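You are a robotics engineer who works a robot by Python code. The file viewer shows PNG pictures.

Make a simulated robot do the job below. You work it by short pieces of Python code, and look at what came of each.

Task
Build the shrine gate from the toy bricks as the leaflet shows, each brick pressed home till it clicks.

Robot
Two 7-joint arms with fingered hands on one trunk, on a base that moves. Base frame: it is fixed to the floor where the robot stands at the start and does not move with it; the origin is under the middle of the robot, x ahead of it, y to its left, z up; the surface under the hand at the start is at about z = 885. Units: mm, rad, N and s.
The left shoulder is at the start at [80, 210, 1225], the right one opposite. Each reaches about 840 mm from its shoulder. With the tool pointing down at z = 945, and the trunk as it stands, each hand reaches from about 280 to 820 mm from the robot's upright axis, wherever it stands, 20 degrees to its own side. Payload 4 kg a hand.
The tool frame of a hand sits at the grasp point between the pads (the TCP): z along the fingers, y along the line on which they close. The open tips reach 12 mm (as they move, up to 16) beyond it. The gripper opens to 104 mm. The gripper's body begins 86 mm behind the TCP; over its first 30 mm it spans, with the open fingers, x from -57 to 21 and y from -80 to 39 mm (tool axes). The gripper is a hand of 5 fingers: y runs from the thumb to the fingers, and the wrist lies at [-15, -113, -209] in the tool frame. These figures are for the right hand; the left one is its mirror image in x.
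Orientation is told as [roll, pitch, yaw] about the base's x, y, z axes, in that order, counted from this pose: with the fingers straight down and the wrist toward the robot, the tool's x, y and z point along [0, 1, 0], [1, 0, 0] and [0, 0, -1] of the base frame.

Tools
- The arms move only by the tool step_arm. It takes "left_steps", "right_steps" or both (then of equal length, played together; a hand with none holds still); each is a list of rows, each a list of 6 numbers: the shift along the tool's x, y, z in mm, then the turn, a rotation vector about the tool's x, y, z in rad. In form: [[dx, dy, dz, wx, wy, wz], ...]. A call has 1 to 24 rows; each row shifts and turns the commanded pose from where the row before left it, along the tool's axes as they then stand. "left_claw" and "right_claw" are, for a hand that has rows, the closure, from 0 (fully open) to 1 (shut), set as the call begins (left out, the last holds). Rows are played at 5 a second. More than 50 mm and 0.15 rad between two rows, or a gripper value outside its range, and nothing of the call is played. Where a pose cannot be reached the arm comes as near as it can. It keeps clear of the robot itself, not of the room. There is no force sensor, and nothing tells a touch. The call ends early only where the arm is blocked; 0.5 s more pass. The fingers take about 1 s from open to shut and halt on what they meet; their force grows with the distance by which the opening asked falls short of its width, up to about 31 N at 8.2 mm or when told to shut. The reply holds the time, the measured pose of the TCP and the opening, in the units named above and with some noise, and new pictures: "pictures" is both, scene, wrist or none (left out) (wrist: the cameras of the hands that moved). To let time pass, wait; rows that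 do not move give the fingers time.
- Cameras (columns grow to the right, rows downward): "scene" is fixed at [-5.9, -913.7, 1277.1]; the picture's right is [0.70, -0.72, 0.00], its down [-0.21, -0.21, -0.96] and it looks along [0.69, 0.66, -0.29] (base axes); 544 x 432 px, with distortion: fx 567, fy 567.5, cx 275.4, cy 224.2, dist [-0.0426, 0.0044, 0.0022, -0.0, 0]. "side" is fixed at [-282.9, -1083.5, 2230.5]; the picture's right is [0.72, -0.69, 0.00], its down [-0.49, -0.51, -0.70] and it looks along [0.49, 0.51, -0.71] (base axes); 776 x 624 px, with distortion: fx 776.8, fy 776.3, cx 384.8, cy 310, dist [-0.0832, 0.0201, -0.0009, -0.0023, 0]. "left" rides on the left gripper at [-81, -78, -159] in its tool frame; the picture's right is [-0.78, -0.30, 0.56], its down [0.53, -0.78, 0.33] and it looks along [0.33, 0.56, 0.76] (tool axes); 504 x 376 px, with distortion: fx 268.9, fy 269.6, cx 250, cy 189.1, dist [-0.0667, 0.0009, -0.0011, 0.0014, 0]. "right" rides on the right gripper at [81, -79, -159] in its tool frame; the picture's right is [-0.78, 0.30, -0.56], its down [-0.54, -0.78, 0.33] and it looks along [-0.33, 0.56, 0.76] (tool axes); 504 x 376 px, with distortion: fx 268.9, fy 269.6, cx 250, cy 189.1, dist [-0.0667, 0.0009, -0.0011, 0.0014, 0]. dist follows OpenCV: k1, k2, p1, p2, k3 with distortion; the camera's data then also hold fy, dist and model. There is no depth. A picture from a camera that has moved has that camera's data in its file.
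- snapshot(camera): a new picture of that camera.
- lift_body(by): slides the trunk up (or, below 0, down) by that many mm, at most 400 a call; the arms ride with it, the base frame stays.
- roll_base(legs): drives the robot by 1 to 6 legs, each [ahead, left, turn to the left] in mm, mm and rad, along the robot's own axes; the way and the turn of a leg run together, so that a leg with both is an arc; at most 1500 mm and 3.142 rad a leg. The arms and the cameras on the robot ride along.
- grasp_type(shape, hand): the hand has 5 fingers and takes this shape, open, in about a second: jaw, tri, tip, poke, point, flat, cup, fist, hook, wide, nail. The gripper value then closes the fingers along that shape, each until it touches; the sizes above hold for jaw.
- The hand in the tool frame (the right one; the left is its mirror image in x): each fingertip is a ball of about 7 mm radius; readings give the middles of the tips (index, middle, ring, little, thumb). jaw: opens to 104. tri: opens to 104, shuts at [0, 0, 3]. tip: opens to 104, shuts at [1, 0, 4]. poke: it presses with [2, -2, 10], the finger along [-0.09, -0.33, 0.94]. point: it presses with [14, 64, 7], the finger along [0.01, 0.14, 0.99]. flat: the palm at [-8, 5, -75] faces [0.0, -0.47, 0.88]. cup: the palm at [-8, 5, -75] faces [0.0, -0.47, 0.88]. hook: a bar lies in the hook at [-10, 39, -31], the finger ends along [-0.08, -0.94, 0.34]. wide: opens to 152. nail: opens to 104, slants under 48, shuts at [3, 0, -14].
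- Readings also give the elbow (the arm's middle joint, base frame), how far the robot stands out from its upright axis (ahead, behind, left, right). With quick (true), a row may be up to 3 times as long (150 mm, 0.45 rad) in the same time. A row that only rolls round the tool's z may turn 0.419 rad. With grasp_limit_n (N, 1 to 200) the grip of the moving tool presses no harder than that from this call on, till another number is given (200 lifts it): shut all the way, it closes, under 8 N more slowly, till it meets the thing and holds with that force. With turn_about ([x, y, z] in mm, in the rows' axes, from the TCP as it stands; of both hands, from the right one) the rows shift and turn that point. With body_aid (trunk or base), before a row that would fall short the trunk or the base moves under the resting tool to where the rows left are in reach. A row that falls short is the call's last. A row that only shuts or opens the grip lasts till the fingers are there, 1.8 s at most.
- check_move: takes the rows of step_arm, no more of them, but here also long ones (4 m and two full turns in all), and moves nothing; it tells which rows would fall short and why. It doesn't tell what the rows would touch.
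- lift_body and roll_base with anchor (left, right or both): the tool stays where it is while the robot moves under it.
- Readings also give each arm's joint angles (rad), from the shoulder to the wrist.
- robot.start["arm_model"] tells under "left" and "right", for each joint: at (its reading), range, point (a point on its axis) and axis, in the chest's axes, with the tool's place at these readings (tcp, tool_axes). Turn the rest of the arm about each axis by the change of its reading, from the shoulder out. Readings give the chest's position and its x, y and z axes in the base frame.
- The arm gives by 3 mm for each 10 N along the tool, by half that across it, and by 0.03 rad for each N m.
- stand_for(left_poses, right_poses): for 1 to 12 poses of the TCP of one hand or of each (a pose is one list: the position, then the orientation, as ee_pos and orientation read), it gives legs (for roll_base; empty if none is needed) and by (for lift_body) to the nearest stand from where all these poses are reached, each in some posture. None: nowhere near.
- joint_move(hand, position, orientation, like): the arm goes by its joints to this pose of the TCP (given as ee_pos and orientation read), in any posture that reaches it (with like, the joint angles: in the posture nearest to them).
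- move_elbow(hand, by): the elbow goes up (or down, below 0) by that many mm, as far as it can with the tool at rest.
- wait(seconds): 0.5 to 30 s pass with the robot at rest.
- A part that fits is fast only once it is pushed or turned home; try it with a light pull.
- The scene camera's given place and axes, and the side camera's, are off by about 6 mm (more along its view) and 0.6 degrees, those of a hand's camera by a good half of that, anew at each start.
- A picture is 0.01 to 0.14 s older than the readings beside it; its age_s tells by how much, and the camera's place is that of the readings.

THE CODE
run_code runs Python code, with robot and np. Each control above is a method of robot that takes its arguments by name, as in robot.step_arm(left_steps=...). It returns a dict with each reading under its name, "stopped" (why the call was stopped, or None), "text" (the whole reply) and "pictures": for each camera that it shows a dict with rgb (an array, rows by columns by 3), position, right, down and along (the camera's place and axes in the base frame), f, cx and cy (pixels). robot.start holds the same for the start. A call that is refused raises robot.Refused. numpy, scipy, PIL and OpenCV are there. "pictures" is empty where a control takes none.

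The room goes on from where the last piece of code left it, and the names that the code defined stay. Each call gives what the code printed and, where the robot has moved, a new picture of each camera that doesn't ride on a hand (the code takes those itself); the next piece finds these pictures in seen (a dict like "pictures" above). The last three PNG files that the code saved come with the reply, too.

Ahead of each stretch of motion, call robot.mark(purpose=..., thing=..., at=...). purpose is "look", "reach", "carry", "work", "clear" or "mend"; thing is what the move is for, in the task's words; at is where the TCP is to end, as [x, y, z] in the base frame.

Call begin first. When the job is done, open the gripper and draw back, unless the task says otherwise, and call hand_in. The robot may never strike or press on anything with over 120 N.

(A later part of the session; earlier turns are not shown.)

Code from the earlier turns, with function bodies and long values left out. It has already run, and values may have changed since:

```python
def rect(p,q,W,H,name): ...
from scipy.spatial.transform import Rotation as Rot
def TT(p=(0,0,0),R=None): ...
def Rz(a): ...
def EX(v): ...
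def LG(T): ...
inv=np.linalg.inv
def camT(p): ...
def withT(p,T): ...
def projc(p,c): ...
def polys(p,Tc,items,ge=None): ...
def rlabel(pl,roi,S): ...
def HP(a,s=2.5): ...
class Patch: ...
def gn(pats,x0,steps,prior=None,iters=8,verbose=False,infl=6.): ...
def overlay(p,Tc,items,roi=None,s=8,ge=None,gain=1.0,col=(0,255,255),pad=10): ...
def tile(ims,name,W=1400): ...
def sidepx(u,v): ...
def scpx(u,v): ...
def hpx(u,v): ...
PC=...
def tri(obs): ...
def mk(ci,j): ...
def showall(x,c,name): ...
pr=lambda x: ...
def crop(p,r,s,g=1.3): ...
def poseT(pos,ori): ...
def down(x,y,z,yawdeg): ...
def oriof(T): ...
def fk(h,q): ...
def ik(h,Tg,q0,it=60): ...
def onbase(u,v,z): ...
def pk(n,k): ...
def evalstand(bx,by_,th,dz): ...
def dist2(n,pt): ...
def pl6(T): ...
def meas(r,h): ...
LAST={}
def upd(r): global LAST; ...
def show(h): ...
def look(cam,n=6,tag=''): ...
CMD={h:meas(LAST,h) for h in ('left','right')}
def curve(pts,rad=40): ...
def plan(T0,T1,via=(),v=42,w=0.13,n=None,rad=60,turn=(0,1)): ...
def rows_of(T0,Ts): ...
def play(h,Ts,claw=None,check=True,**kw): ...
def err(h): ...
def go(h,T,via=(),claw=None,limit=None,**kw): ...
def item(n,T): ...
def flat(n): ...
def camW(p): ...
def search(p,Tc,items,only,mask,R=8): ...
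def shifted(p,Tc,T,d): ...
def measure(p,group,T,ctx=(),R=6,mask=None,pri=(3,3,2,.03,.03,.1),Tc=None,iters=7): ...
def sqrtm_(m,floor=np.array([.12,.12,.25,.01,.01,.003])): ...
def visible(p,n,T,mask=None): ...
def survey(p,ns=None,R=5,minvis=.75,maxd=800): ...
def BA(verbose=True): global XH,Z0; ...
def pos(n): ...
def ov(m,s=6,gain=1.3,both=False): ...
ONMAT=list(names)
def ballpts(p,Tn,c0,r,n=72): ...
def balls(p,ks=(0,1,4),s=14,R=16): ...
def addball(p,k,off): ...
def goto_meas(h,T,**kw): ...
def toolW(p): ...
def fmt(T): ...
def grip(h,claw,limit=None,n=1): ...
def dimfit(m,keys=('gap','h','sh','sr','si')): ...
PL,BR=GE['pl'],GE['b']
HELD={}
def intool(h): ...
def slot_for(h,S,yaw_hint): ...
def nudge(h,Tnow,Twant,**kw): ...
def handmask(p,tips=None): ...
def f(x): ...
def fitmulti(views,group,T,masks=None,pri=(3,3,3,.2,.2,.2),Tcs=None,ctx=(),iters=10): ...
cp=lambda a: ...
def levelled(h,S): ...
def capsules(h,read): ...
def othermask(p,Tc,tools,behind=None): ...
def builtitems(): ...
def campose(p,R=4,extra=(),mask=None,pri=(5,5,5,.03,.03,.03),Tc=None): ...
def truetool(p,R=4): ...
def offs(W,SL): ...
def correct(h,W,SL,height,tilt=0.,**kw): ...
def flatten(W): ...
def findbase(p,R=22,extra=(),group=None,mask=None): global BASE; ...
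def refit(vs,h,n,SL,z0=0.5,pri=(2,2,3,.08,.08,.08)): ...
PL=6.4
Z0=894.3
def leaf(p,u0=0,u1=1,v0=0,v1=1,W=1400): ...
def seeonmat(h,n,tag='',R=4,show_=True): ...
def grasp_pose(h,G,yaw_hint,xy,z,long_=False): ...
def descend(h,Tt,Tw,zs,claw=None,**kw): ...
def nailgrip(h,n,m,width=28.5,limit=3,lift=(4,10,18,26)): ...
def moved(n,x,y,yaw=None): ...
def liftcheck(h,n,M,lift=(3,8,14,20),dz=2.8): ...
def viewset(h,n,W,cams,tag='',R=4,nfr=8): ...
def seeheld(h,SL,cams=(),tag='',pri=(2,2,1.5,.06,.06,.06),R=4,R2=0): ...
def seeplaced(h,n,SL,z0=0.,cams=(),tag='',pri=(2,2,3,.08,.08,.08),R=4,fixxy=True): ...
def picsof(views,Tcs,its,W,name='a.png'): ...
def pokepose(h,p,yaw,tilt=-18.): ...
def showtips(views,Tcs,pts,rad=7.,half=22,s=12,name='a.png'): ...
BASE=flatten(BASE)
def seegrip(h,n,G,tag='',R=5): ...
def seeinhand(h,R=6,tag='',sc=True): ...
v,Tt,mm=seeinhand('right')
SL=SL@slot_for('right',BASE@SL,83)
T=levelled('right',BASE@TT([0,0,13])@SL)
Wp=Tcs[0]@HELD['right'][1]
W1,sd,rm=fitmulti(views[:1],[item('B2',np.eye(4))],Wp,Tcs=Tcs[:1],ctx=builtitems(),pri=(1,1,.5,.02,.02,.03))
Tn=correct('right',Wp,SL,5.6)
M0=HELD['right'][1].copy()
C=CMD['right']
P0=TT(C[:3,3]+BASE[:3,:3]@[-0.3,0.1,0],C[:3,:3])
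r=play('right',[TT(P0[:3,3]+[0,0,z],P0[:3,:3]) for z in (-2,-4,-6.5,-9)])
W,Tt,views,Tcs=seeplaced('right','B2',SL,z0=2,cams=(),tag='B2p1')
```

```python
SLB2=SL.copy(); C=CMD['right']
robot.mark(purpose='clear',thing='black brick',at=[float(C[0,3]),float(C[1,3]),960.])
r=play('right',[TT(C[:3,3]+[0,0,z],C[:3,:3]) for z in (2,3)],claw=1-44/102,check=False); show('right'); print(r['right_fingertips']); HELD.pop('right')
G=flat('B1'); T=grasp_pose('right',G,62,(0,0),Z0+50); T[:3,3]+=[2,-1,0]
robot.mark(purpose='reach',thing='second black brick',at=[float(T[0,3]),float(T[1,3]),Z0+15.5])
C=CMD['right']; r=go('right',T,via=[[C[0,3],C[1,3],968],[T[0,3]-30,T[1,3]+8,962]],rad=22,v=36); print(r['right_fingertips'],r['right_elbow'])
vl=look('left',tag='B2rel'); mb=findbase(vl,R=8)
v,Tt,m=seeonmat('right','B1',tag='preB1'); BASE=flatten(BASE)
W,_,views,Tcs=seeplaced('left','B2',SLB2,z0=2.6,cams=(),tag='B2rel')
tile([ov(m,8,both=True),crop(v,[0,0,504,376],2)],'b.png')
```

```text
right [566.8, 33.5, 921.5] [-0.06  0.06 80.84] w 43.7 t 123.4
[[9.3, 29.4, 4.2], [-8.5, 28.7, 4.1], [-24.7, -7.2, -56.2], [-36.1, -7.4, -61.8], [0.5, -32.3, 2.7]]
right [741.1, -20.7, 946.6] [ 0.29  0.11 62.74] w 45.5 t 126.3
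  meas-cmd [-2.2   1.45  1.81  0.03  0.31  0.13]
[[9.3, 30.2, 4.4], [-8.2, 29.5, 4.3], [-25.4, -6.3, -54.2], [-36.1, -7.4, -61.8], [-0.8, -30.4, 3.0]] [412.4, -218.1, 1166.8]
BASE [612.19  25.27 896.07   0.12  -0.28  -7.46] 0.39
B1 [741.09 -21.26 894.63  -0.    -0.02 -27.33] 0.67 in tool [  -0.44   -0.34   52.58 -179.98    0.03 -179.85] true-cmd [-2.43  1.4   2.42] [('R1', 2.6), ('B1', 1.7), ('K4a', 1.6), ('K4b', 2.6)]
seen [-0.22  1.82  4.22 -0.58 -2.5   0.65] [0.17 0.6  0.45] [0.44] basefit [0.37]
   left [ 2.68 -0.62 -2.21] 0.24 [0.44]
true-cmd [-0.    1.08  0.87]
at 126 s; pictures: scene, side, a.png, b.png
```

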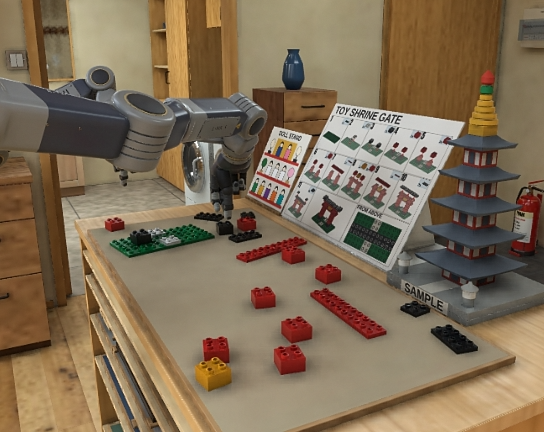

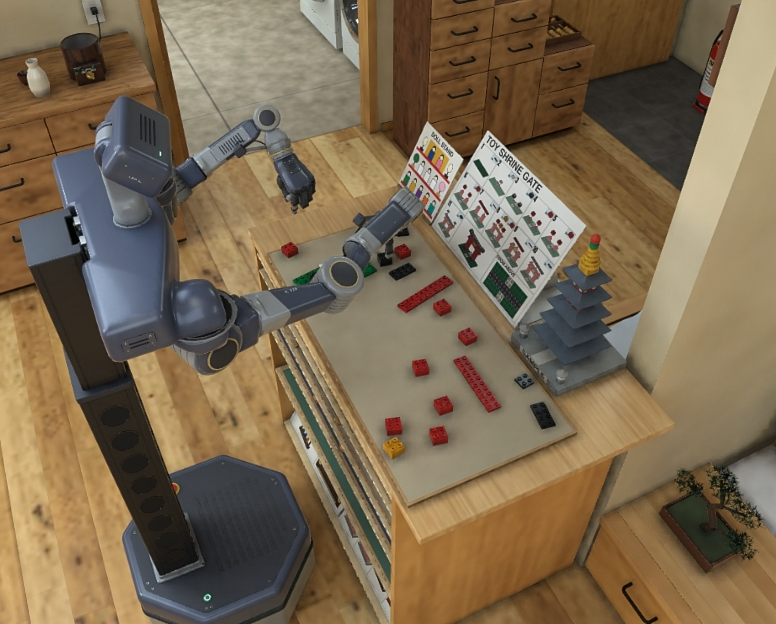

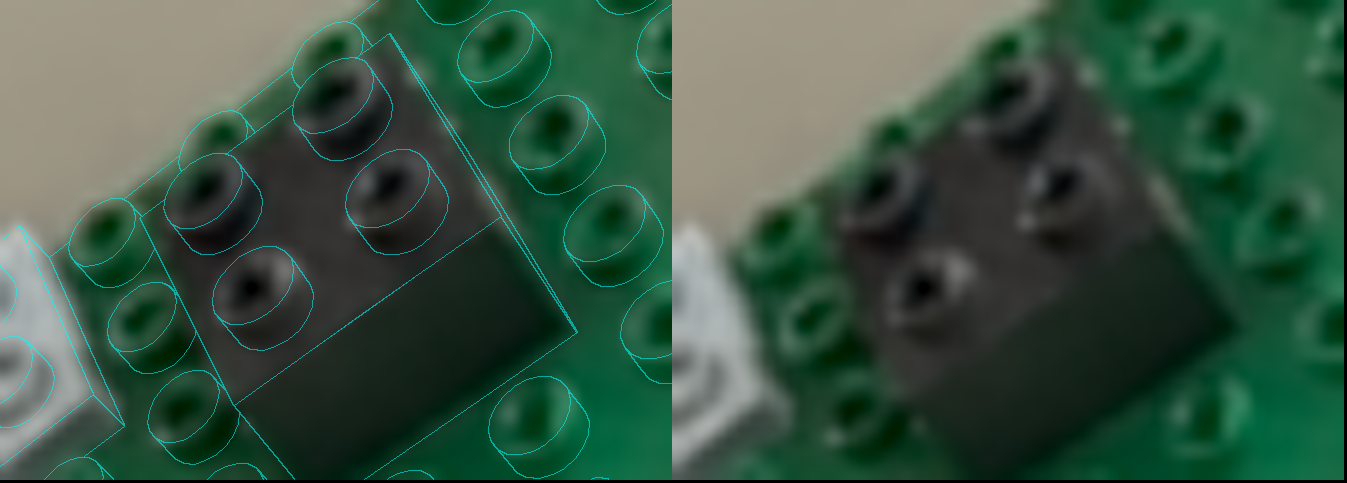

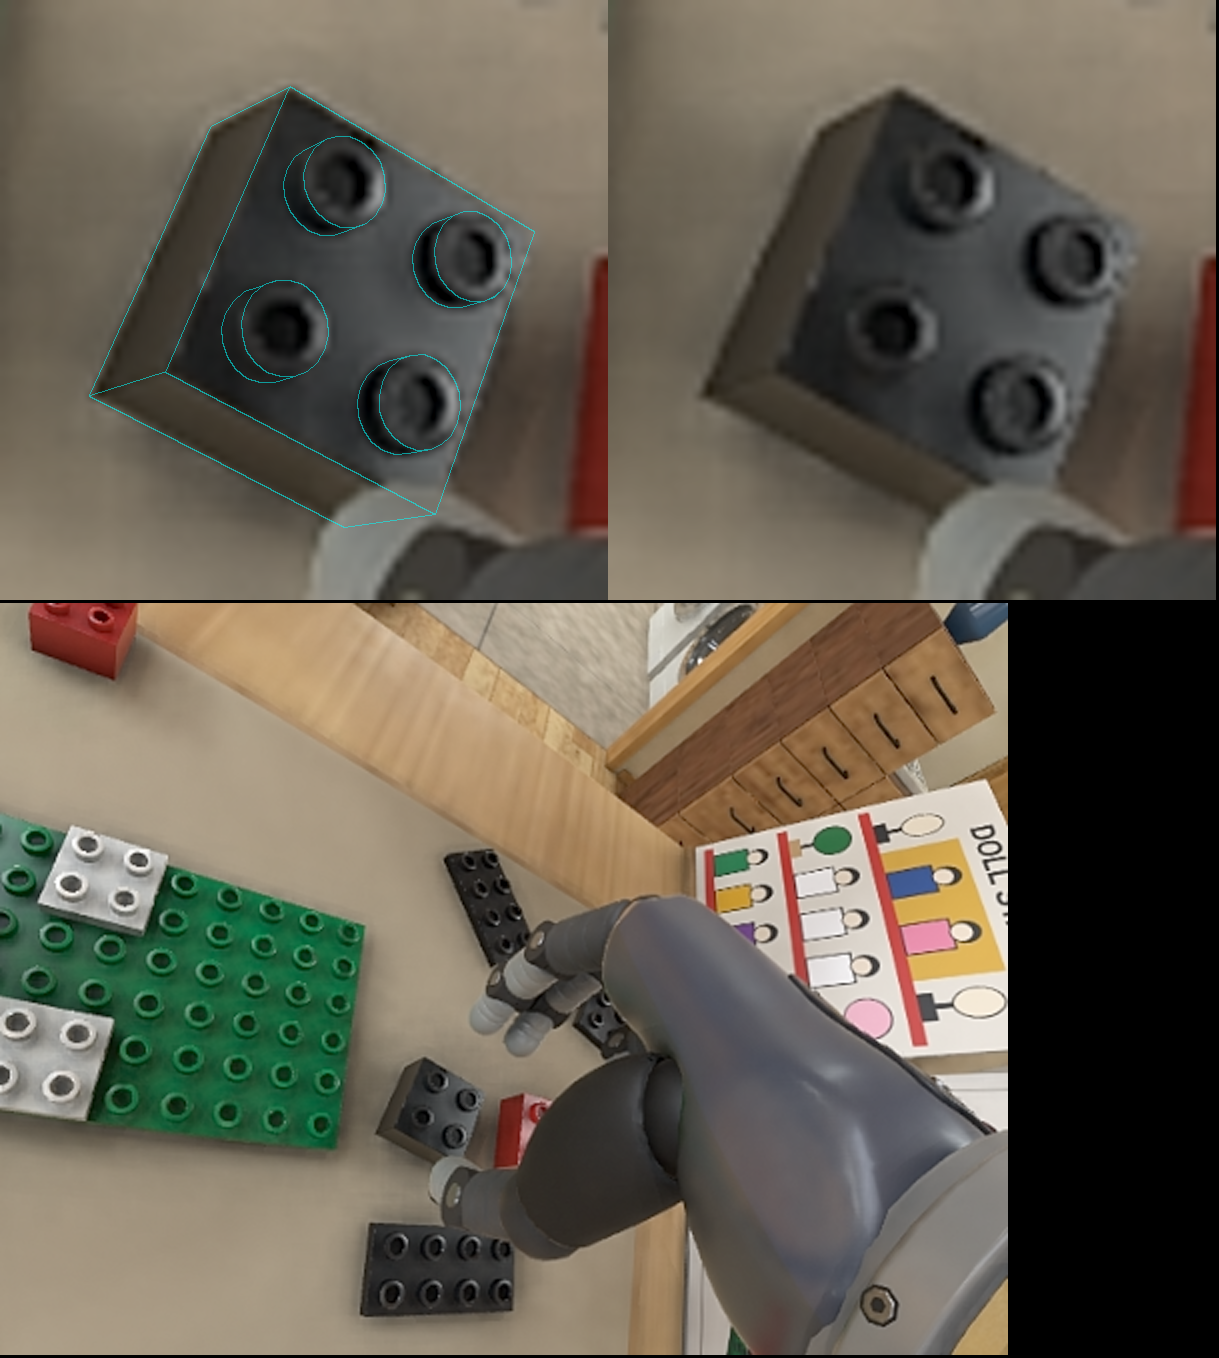

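```python
Tw=grasp_pose('right',m['W'],62,(0,-0.4),m['W'][2,3]+15.8)
r=descend('right',Tt,Tw,(26,13,4,0))
r=grip('right',1.0,4,n=1)
v,Tt,mm=seegrip('right','B1',m['W'])
s=look('scene',10); c=projc(s,(inv(camW(s))@mm['W'])[:3,3]).astype(int)
tile([ov(mm,8,both=True),crop(s,[c[0]-40,c[1]-45,c[0]+40,c[1]+20],9)],'a.png')
```

```text
right [741.6, -20.6, 909.1] [ 0.29  0.11 62.74] w 45.5 t 127.6
right [742.7, -20.8, 912.6] [ 0.   -0.11 62.68] w 14.7 t 128.9
  tips [[9.2, 16.0, 4.8], [-7.8, 18.4, 5.4]] [-0.1, -21.1, 3.2] err [-1.01  1.51  4.59  0.08 -0.04  0.23]
held [ -0.55  -1.64  18.41 179.98   0.25 178.54] 0.47 [0.17 0.16 0.31] moved [-0.77  0.98 -0.48  0.08 -0.23  1.56]
at 129 s; pictures: scene, side, a.png
```

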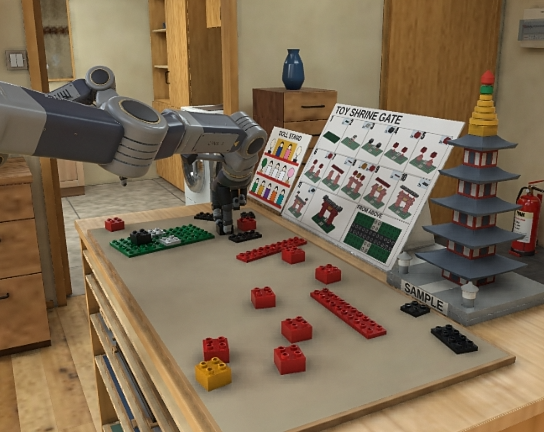

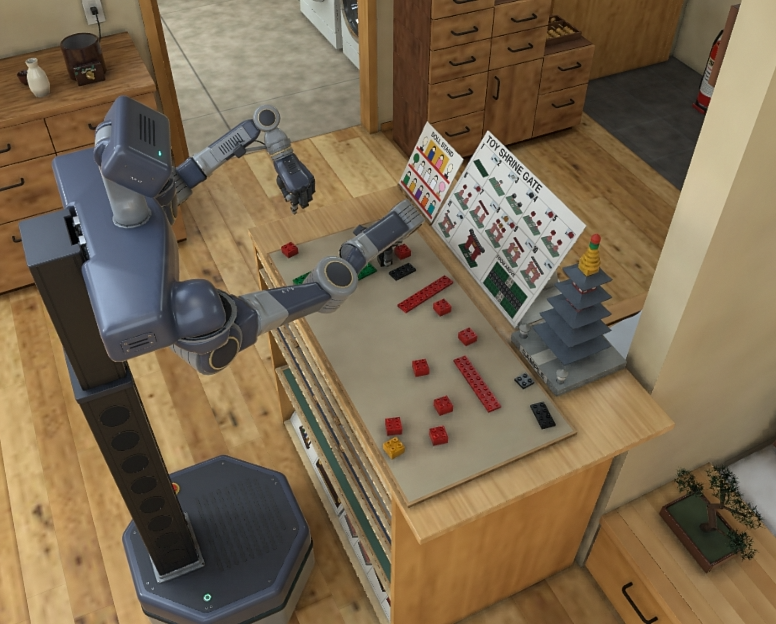

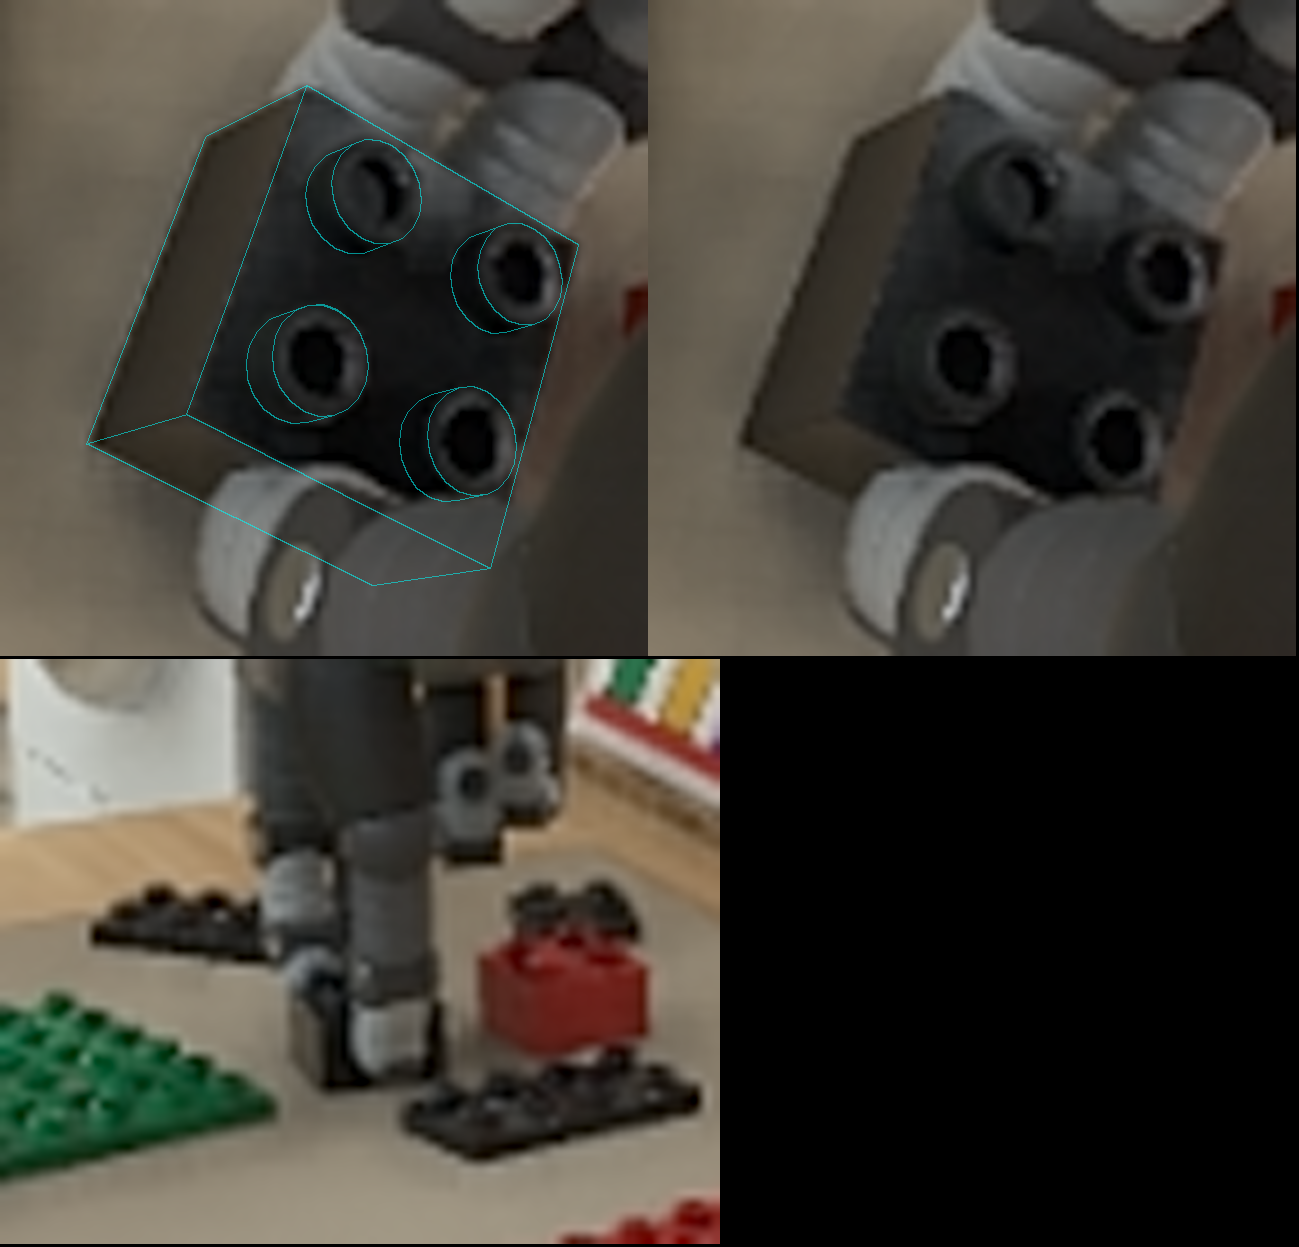

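```python
def carryto(h,SL,yaw,height=12,clear=None,v=38,side=None,rad=25,lift=None,pre=None):
    """lift the held piece and carry it to hang over its slot; returns the slot turned for this hand"""
    n=HELD[h][0]
    if n in ONMAT: ONMAT.remove(n)
    SL=SL@slot_for(h,BASE@SL,yaw); T=levelled(h,BASE@TT([0,0,height])@SL); T[:3,3]-=BIAS[h]
    C=CMD[h]; zc=max(T[2,3]+10,C[2,3]+40) if clear is None else clear
    robot.mark(purpose='carry',thing=NAME(n),at=[float(T[0,3]),float(T[1,3]),float(T[2,3]-height)])
    via=[[C[0,3],C[1,3],zc if lift is None else lift]]+([] if pre is None else list(pre))+[[T[0,3],T[1,3],zc]]
    L=np.linalg.norm(T[:2,3]-C[:2,3]); r=go(h,T,via=via,v=v,rad=rad,turn=(min(.3,30/(L+60)),.92)); print(r[h+'_fingertips'][:2],r[h+'_fingertips'][4],r[h+'_elbow'])
    return SL
def NAME(n): return {'B':'black brick','R':'red brick','Y':'yellow brick','L':'long red plate','K':'black plate','G':'grey plate'}[n[0]]
BIAS={'right':np.array([-2.4,1.2,1.3]),'left':np.array([0,1.,1.])}
SL=carryto('right',TT([48,0,PL]),83,v=24,rad=18)
W,Tt,views,Tcs=seeheld('right',SL,cams=(),tag='B1h',R2=6)
```

```text
right [658.8, 20.3, 930.4] [ 0.34  0.06 81.13] w 16.3 t 131.6
  meas-cmd [-3.09  0.76  0.26 -0.    0.35  0.06]
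[[8.3, 15.1, 4.9], [-8.9, 15.9, 3.7]] [-1.1, -20.3, 4.0] [402.1, -257.6, 1133.3]
predicted [-1.41 -1.19 12.17 -0.1  -0.17  0.25] basefit [0.51]
seen [-0.37 -2.34 13.62 -0.63 -2.2   0.46] [0.29 0.35 0.48] [0.58] in tool [ -1.62  -2.76  16.96 179.45   2.28 178.32]
true-cmd [-3.93  0.22  1.47]
at 132 s; pictures: scene, side, a.png
```

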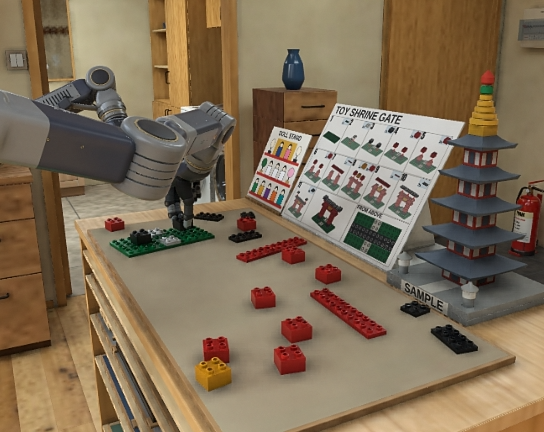

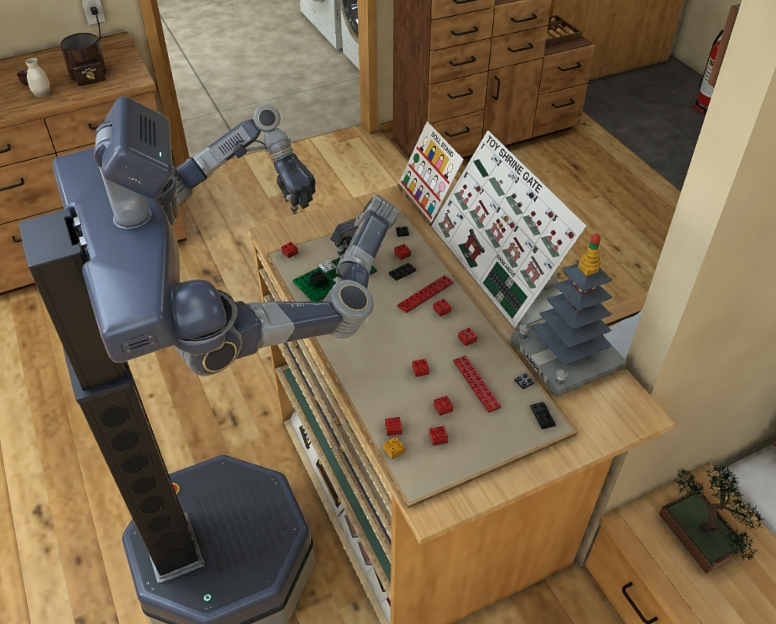

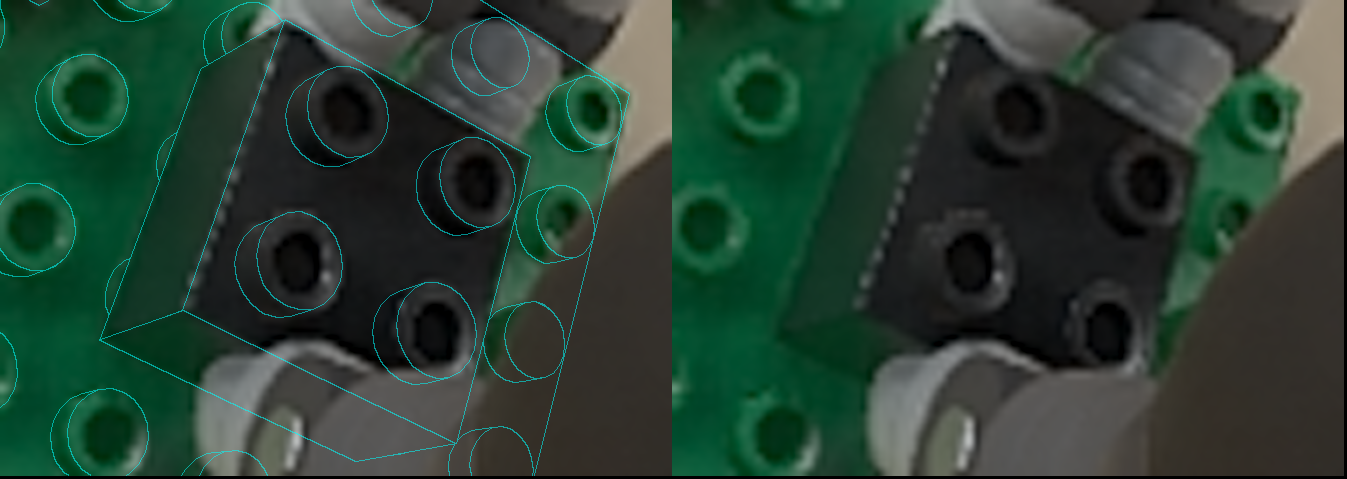

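```python
def alongray(W,Tc,d):
    u=W[:3,3]+W[:3,2]*10-Tc[:3,3]; u/=np.linalg.norm(u); return TT(W[:3,3]+d*u,W[:3,:3])
Wp=alongray(W,Tcs[0],0.9); print(offs(Wp,SL)); M0=inv(Tcs[0])@Wp; HELD['right'][1]=M0
Tn=correct('right',Wp,SL,5.6)
r=play('right',[TT(Tn[:3,3]+[0,0,z],Tn[:3,:3]) for z in (4.5,1.5,0)]); show('right'); print(r['right_fingertips'])
W,Tt,views,Tcs=seeheld('right',SL,cams=(),tag='B1h2',pri=(1,1,.5,.02,.02,.03))
```

```text
[ 0.01 -2.03 12.86 -0.63 -2.2   0.46]
right [660.8, 21.9, 923.6] [ 0.17  0.   80.62] w 16.3 t 132.5
[[8.3, 15.1, 4.9], [-8.9, 15.9, 3.7], [-24.9, -5.9, -61.5], [-36.2, -6.8, -66.9], [-1.1, -20.3, 4.0]]
predicted [ 0.4   0.68  5.99 -0.76 -2.    0.06] basefit [0.51]
seen [ 0.13  0.59  6.31 -0.71 -1.6   0.05] [0.22 0.27 0.35] [0.57] in tool [ -1.72  -2.54  17.4  179.5    1.88 178.34]
true-cmd [-3.38  0.9   1.86]
at 132 s; pictures: scene, side, a.png
```

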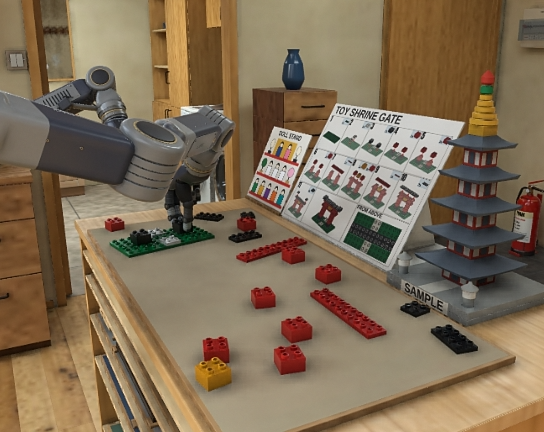

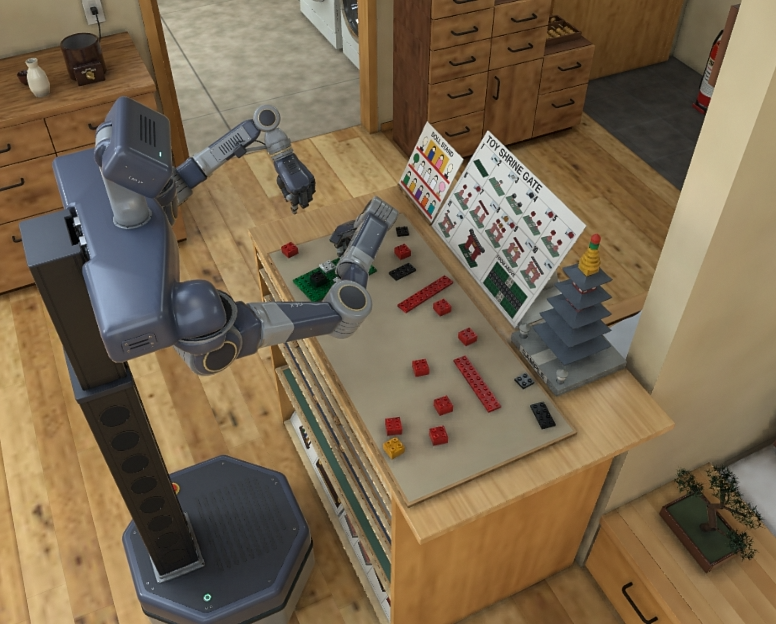

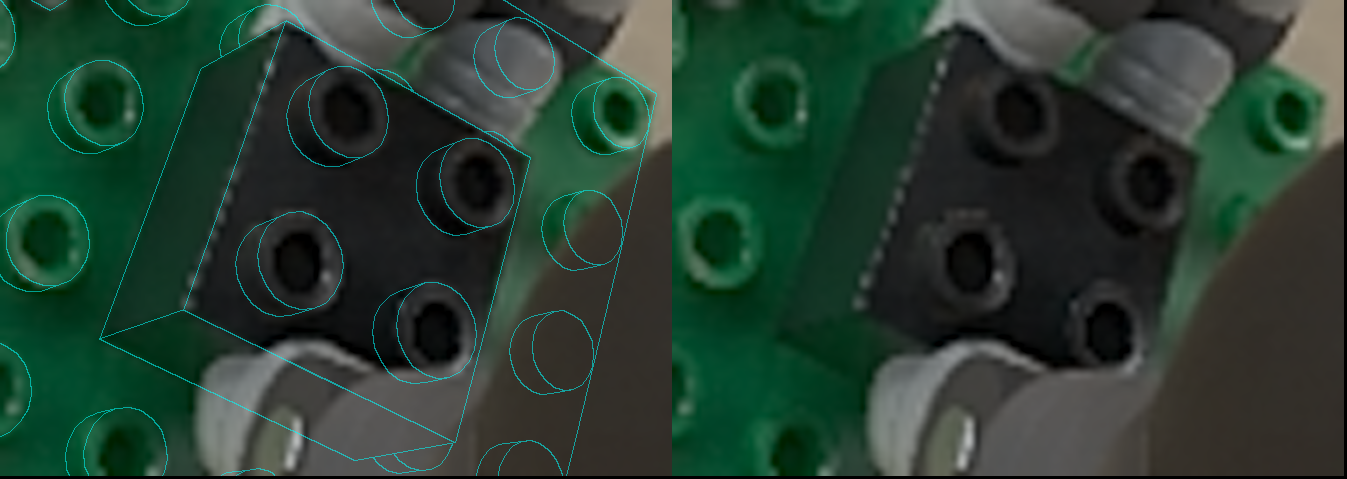

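```python
C=CMD['right']; P0=TT(C[:3,3]+BASE[:3,:3]@[-0.2,-0.5,0],C[:3,:3])
r=play('right',[TT(P0[:3,3]+[0,0,z],P0[:3,:3]) for z in (-1.5,-3.5,-5.5,-7.5)]); show('right'); print(r['right_fingertips'],err('right'))
W,Tt,views,Tcs=seeplaced('right','B1',SL,z0=2.5,cams=(),tag='B1p1'); print('in tool',fmt(inv(Tt)@W))
```

```text
right [660.4, 23.6, 918.8] [ 0.29 -0.11 80.67] w 16.4 t 133.6
[[8.3, 15.1, 4.9], [-8.7, 16.4, 3.7], [-25.1, -3.6, -63.0], [-36.6, -6.6, -67.6], [0.1, -20.9, 3.8]] [-1.5   2.53  3.42  0.16  0.26  0.05]
seen [ 0.36 -0.23  2.57 -0.76 -2.79  0.43] [0.13 0.23 0.02] [0.52] basefit [0.52]
   right [ 2.64 -0.01 -1.77] 0.02 [0.53]
true-cmd [-3.19  0.87  3.57]
in tool [ -1.96  -2.89  15.34 179.25   2.96 177.4 ]
at 134 s; pictures: scene, side, a.png
```

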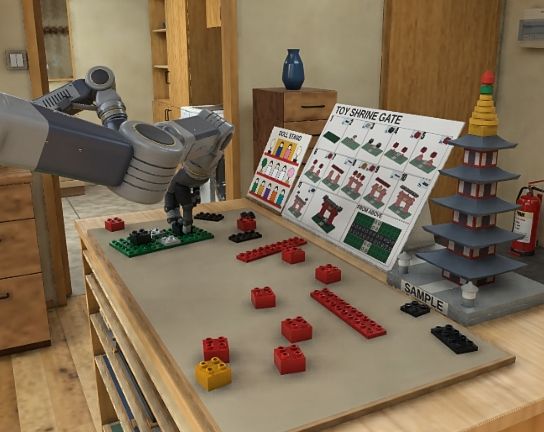

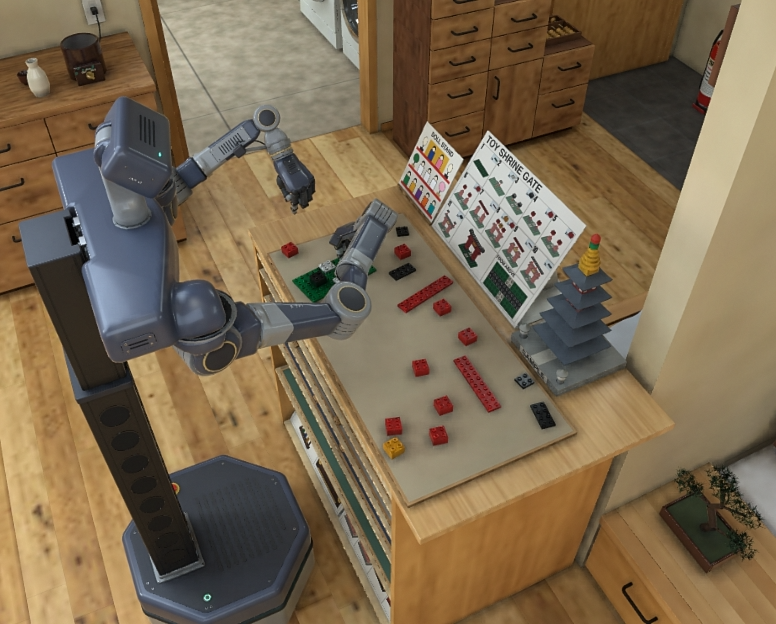

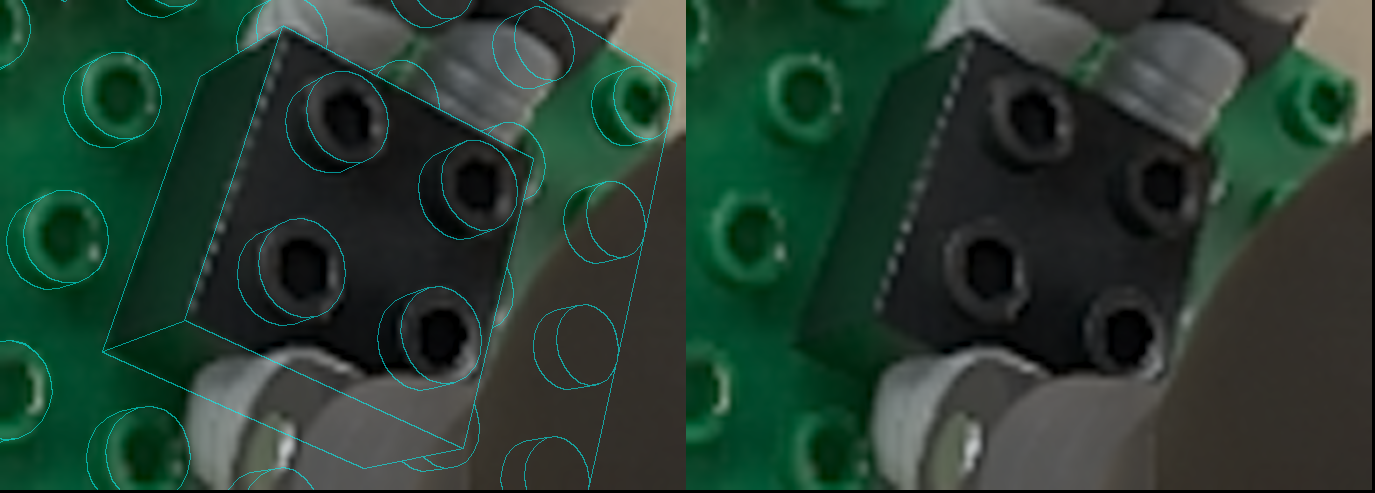

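```python
SLB1=SL.copy()
def letgo(h,w=44,up=(2,3),full=102):
    C=CMD[h]; robot.mark(purpose='clear',thing=NAME(HELD[h][0]),at=[float(C[0,3]),float(C[1,3]),float(C[2,3]+40)])
    r=play(h,[TT(C[:3,3]+[0,0,z],C[:3,:3]) for z in up],claw=1-w/full,check=False); show(h); HELD.pop(h)
def reachto(h,n,yaw,zc,hover=50,pre=(),v=40,claw=None,xy=(0,0),rad=25,long_=False,zend=15.8):
    T=grasp_pose(h,flat(n),yaw,xy,Z0+hover,long_); T[:3,3]-=BIAS[h]; C=CMD[h]
    robot.mark(purpose='reach',thing=NAME(n),at=[float(T[0,3]),float(T[1,3]),float(Z0+zend)])
    d=T[:2,3]-C[:2,3]; L=np.linalg.norm(d); q=T[:2,3]-d/L*min(40,L*.3)
    via=[[C[0,3],C[1,3],zc]]+list(pre)+[[q[0],q[1],max(T[2,3]+15,min(zc,T[2,3]+45))]]
    r=go(h,T,via=via,rad=rad,v=v,claw=claw,turn=(min(.3,35/(L+60)),.95)); print(r[h+'_fingertips'][:2],r[h+'_fingertips'][4],r[h+'_elbow'])
    global BASE
    v_,Tt,m=seeonmat(h,n,tag='pre'+n); BASE=flatten(BASE)
    tile([ov(m,8 if PC[n][0]<3 else 5 if PC[n][0]<5 else 3,both=True),crop(v_,[0,0,504,376],2)],'b.png'); return v_,Tt,m
letgo('right')
vR,TtR,mR=reachto('right','R3',77,966)
vl=look('left',tag='B1rel'); mb=findbase(vl,R=8)
W,_,views,Tcs=seeplaced('left','B1',SLB1,z0=2.6,cams=(),tag='B1rel')
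print(LAST['left_fingertips'])
```

```text
right [660.3, 21.1, 918.7] [ 0.23  0.11 80.67] w 42.8 t 134.6
right hand would fall short: row 9, 10 (row 9: joint 4 at its end (1 is at the shoulder); short by 11.0 mm and 0.0 rad; no clear posture reaches the last pose from here; it does with the base 100.0 mm ahead and 0.0 to the left; it does with the tool turned by [-0.122, -0.506, 0.0] rad about the base axes; with body_aid the robot looks for a place from which the rows are in reach)
right fingertips 
Traceback (most recent call last):
  File "code93", line 15, in <module>
    vR,TtR,mR=reachto('right','R3',77,966)
              ~~~~~~~^^^^^^^^^^^^^^^^^^^^^
  File "code93", line 10, in reachto
    r=go(h,T,via=via,rad=rad,v=v,claw=claw,turn=(min(.3,35/(L+60)),.95)); print(r[h+'_fingertips'][:2],r[h+'_fingertips'][4],r[h+'_elbow'])
  File "code13", line 41, in go
    r=play(h,plan(CMD[h],T,via,**kw),claw,**ex); show(h); print('  meas-cmd',err(h)); return r
  File "code13", line 31, in play
    if 'every row is in reach' not in t: print(t[:400]); raise RuntimeError('not in reach')
                                                         ^^^^^^^^^^^^^^^^^^^^^^^^^^^^^^^^^^
RuntimeError: not in reach
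at 135 s; pictures: scene, side
```

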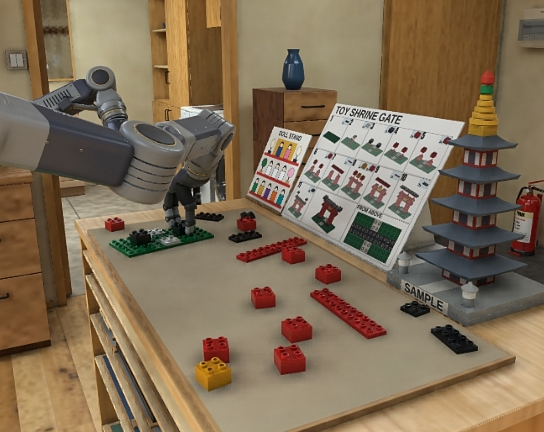

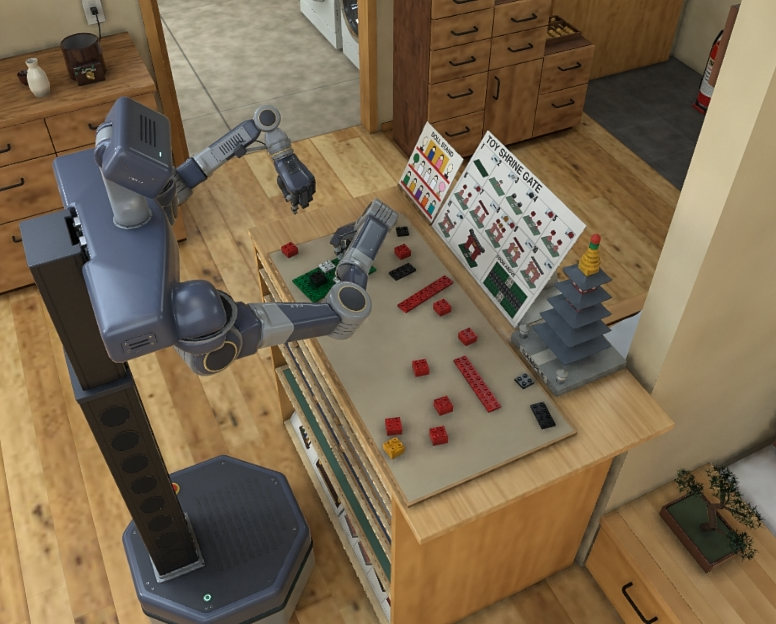

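```python
vR,TtR,mR=reachto('right','R3',-13,966)
vl=look('left',tag='B1rel'); mb=findbase(vl,R=8)
W,_,views,Tcs=seeplaced('left','B1',SLB1,z0=2.6,cams=(),tag='B1rel')
print(LAST['left_fingertips'])
```

```text
right [720.6, -243.5, 944.4] [  0.23   0.17 -12.83] w 44.8 t 138.4
  meas-cmd [-1.05  0.09  1.07  0.26  0.12  0.04]
[[8.9, 29.8, 3.9], [-9.2, 29.6, 3.7]] [0.0, -30.0, 2.8] [347.2, -386.8, 1145.6]
R3 [ 719.45 -242.44  894.64   -0.05   -0.03  -13.35] 0.41 in tool [ -0.54  -1.28  50.7  179.8    0.1   90.62] true-cmd [-0.8   1.24  2.  ] [('R3', 1.8), ('L1', 0.7)]
BASE [611.77  27.16 896.41   0.19   0.04  -6.9 ] 0.4
seen [-0.13  0.89  2.88  0.18 -4.28 -0.04] [0.28 0.33 0.07] [0.39] basefit [0.38]
   left [ 2.77 -1.17 -3.87] 0.07 [0.39]
true-cmd [-0.68  1.09  0.16]
[[-2.7, 1.7, 2.9], [9.2, -4.0, -47.5], [25.2, -7.6, -55.0], [37.1, -9.7, -60.9], [-5.5, -2.9, -41.4]]
at 138 s; pictures: scene, side, b.png, a.png
```

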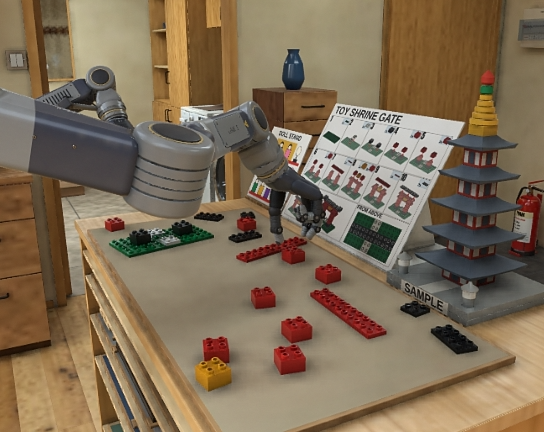

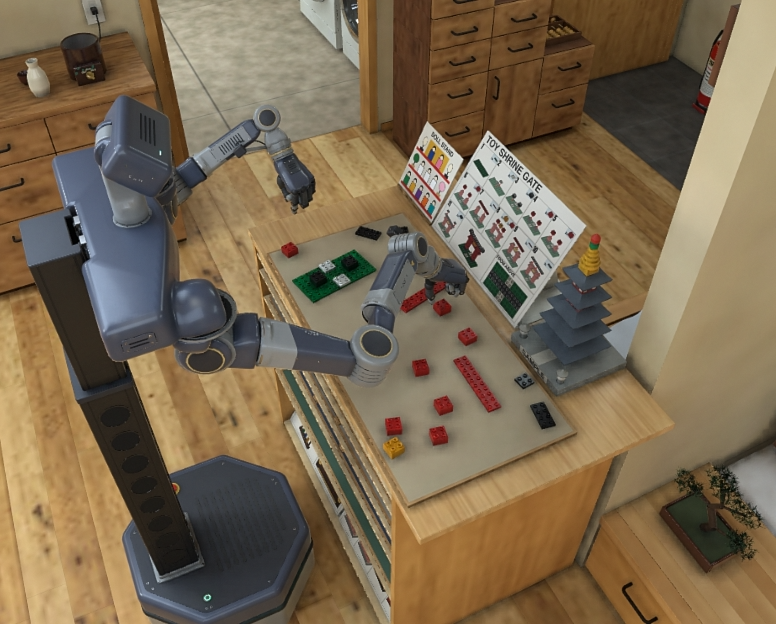

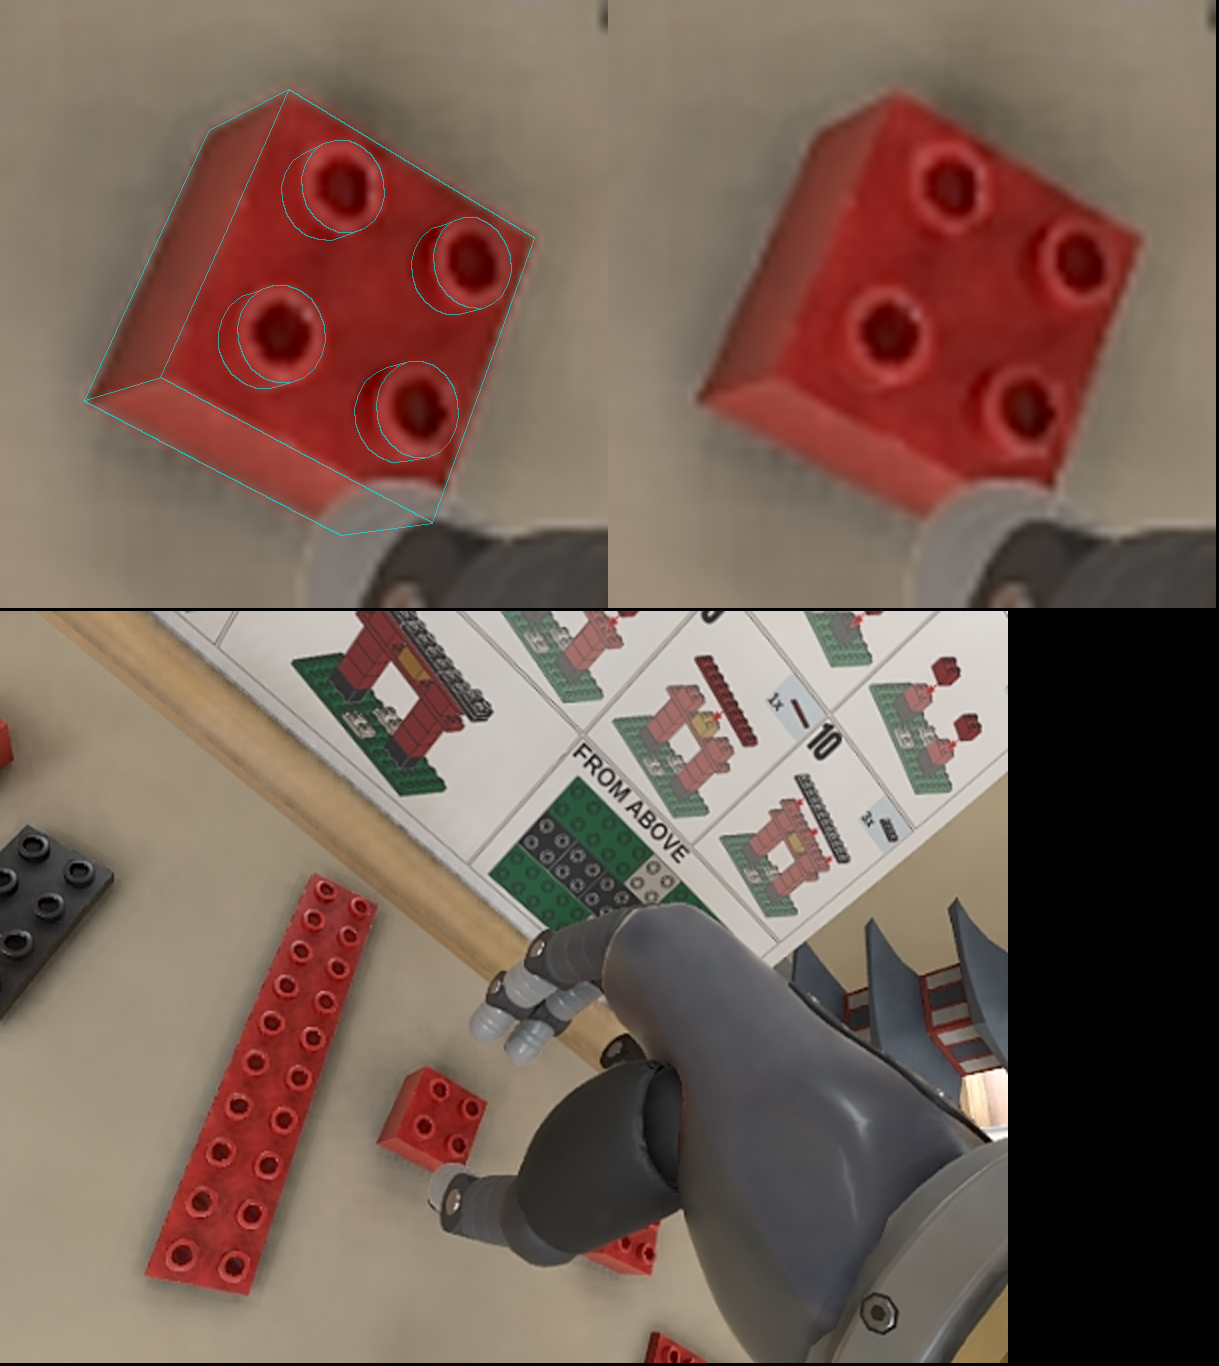

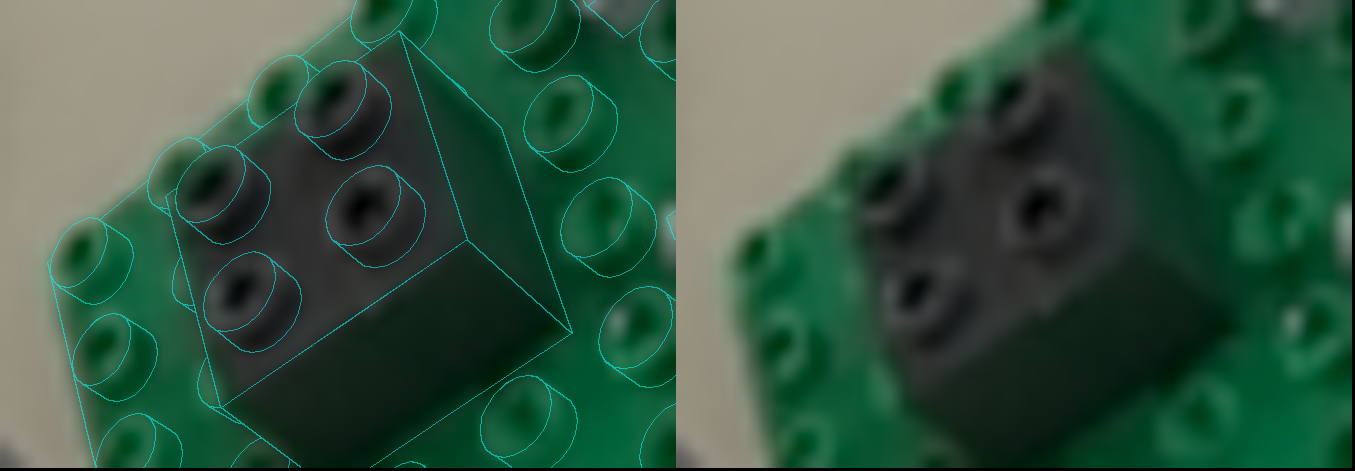

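```python
def pokepose(h,p,yaw,tilt=-18.):
    R=down(0,0,0,yaw)[:3,:3]@Rot.from_euler('x',tilt,degrees=True).as_matrix()
    return TT(np.array(p)-R@np.array(LAST[h+'_fingertips'][0]),R)
def tiprel(h,Tt,P): return (inv(BASE@TT(P))@Tt@np.r_[LAST[h+'_fingertips'][0],1])[:3]
def presshover(h,n,SL,P,yaw,z0=2.7,via=None,gap=17,v=38,rad=25,cams=(),up=None,**kw):
    """P: point to press (base-plate frame, seated top face)"""
    p=(BASE@np.r_[P,1])[:3]; T=pokepose(h,p+[0,0,z0+gap]-BIAS[h],yaw); C=CMD[h]
    robot.mark(purpose='reach',thing=NAME(n),at=[float(x) for x in T[:3,3]-[0,0,gap-6]])
    d=T[:2,3]-C[:2,3]; L=np.linalg.norm(d); q=T[:2,3]-d/L*min(15,L*.15)
    if via is None: via=[[q[0],q[1],T[2,3]+14]]
    if up is not None: via=[[C[0,3],C[1,3],up]]+via
    r=go(h,T,via=via,v=v,rad=rad,turn=(0,.9),**kw); print(r[h+'_fingertips'][0],r[h+'_elbow'])
    W,Tt,views,Tcs=seeplaced(h,n,SL,z0=z0,cams=cams,tag='ph'+n); t=tiprel(h,Tt,P); print('tip rel',t.round(2)); return W,Tt,t,views,Tcs
PRESS={}
def press(h,n,SL,P,t,F=40,z0=2.7,cams=(),off=(0,0),see=True):
    C=CMD[h]; zt=C[:3,2]; k=.15+.15*zt[2]**2; lat=-.15*zt[2]*np.r_[zt[:2],0]
    P0=C[:3,3]-BASE[:3,:3]@np.r_[t[:2]-off,0]; zc=t[2]-z0-6.5   # way to first touch
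    tot=t[2]-(6.5-.09*F)+k*F; pts=[P0-[0,0,zc*.35],P0-[0,0,zc*.8]]
    N=int(np.ceil((tot-zc)/3.6))
    for i in range(N+1):
        a=i/N; f=F*a**1.3; pts.append(P0-[0,0,zc+(tot-zc)*a]+lat*f)
    robot.mark(purpose='work',thing='press the %s home'%NAME(n),at=[float(x) for x in pts[-1]])
    Ts=[TT(p,C[:3,:3]) for p in pts]; r=play(h,Ts); show(h); PRESS[h]=Ts; print('  meas-cmd',err(h))
    if not see: return
    W,Tt,views,Tcs=seeplaced(h,n,SL,z0=.3,cams=cams,tag='pp'+n); t=tiprel(h,Tt,P); print('tip rel',t.round(2)); return W,Tt,t,views,Tcs
def unload(h):
    Ts=PRESS.pop(h); return Ts[2:-1][::-1]+[Ts[1]]
P=[48,0,PL+BR]
W,Tt,t,views,Tcs=presshover('left','B1',SLB1,P,-95)
showtips(views,Tcs,[Tt@np.r_[LAST['left_fingertips'][0],1]],name='b.png')
```

```text
left [661.4, 23.4, 943.4] [ -0.11 -18.16 -94.82] w 0.2 t 140.9
  meas-cmd [-0.93  0.74  2.22 -0.15  0.12  0.14]
[-2.7, 1.7, 2.9] [429.7, 325.4, 1025.9]
seen [ 0.38 -0.28  2.62 -1.07 -5.07  0.22] [0.15 0.15 0.03] [0.54] basefit [0.44]
   left [ 2.59 -0.52 -4.14] 0.03 [0.55]
true-cmd [-2.42 -0.54  1.49]
tip rel [-2.22 -1.83 20.2 ]
at 141 s; pictures: scene, side, a.png, b.png
```

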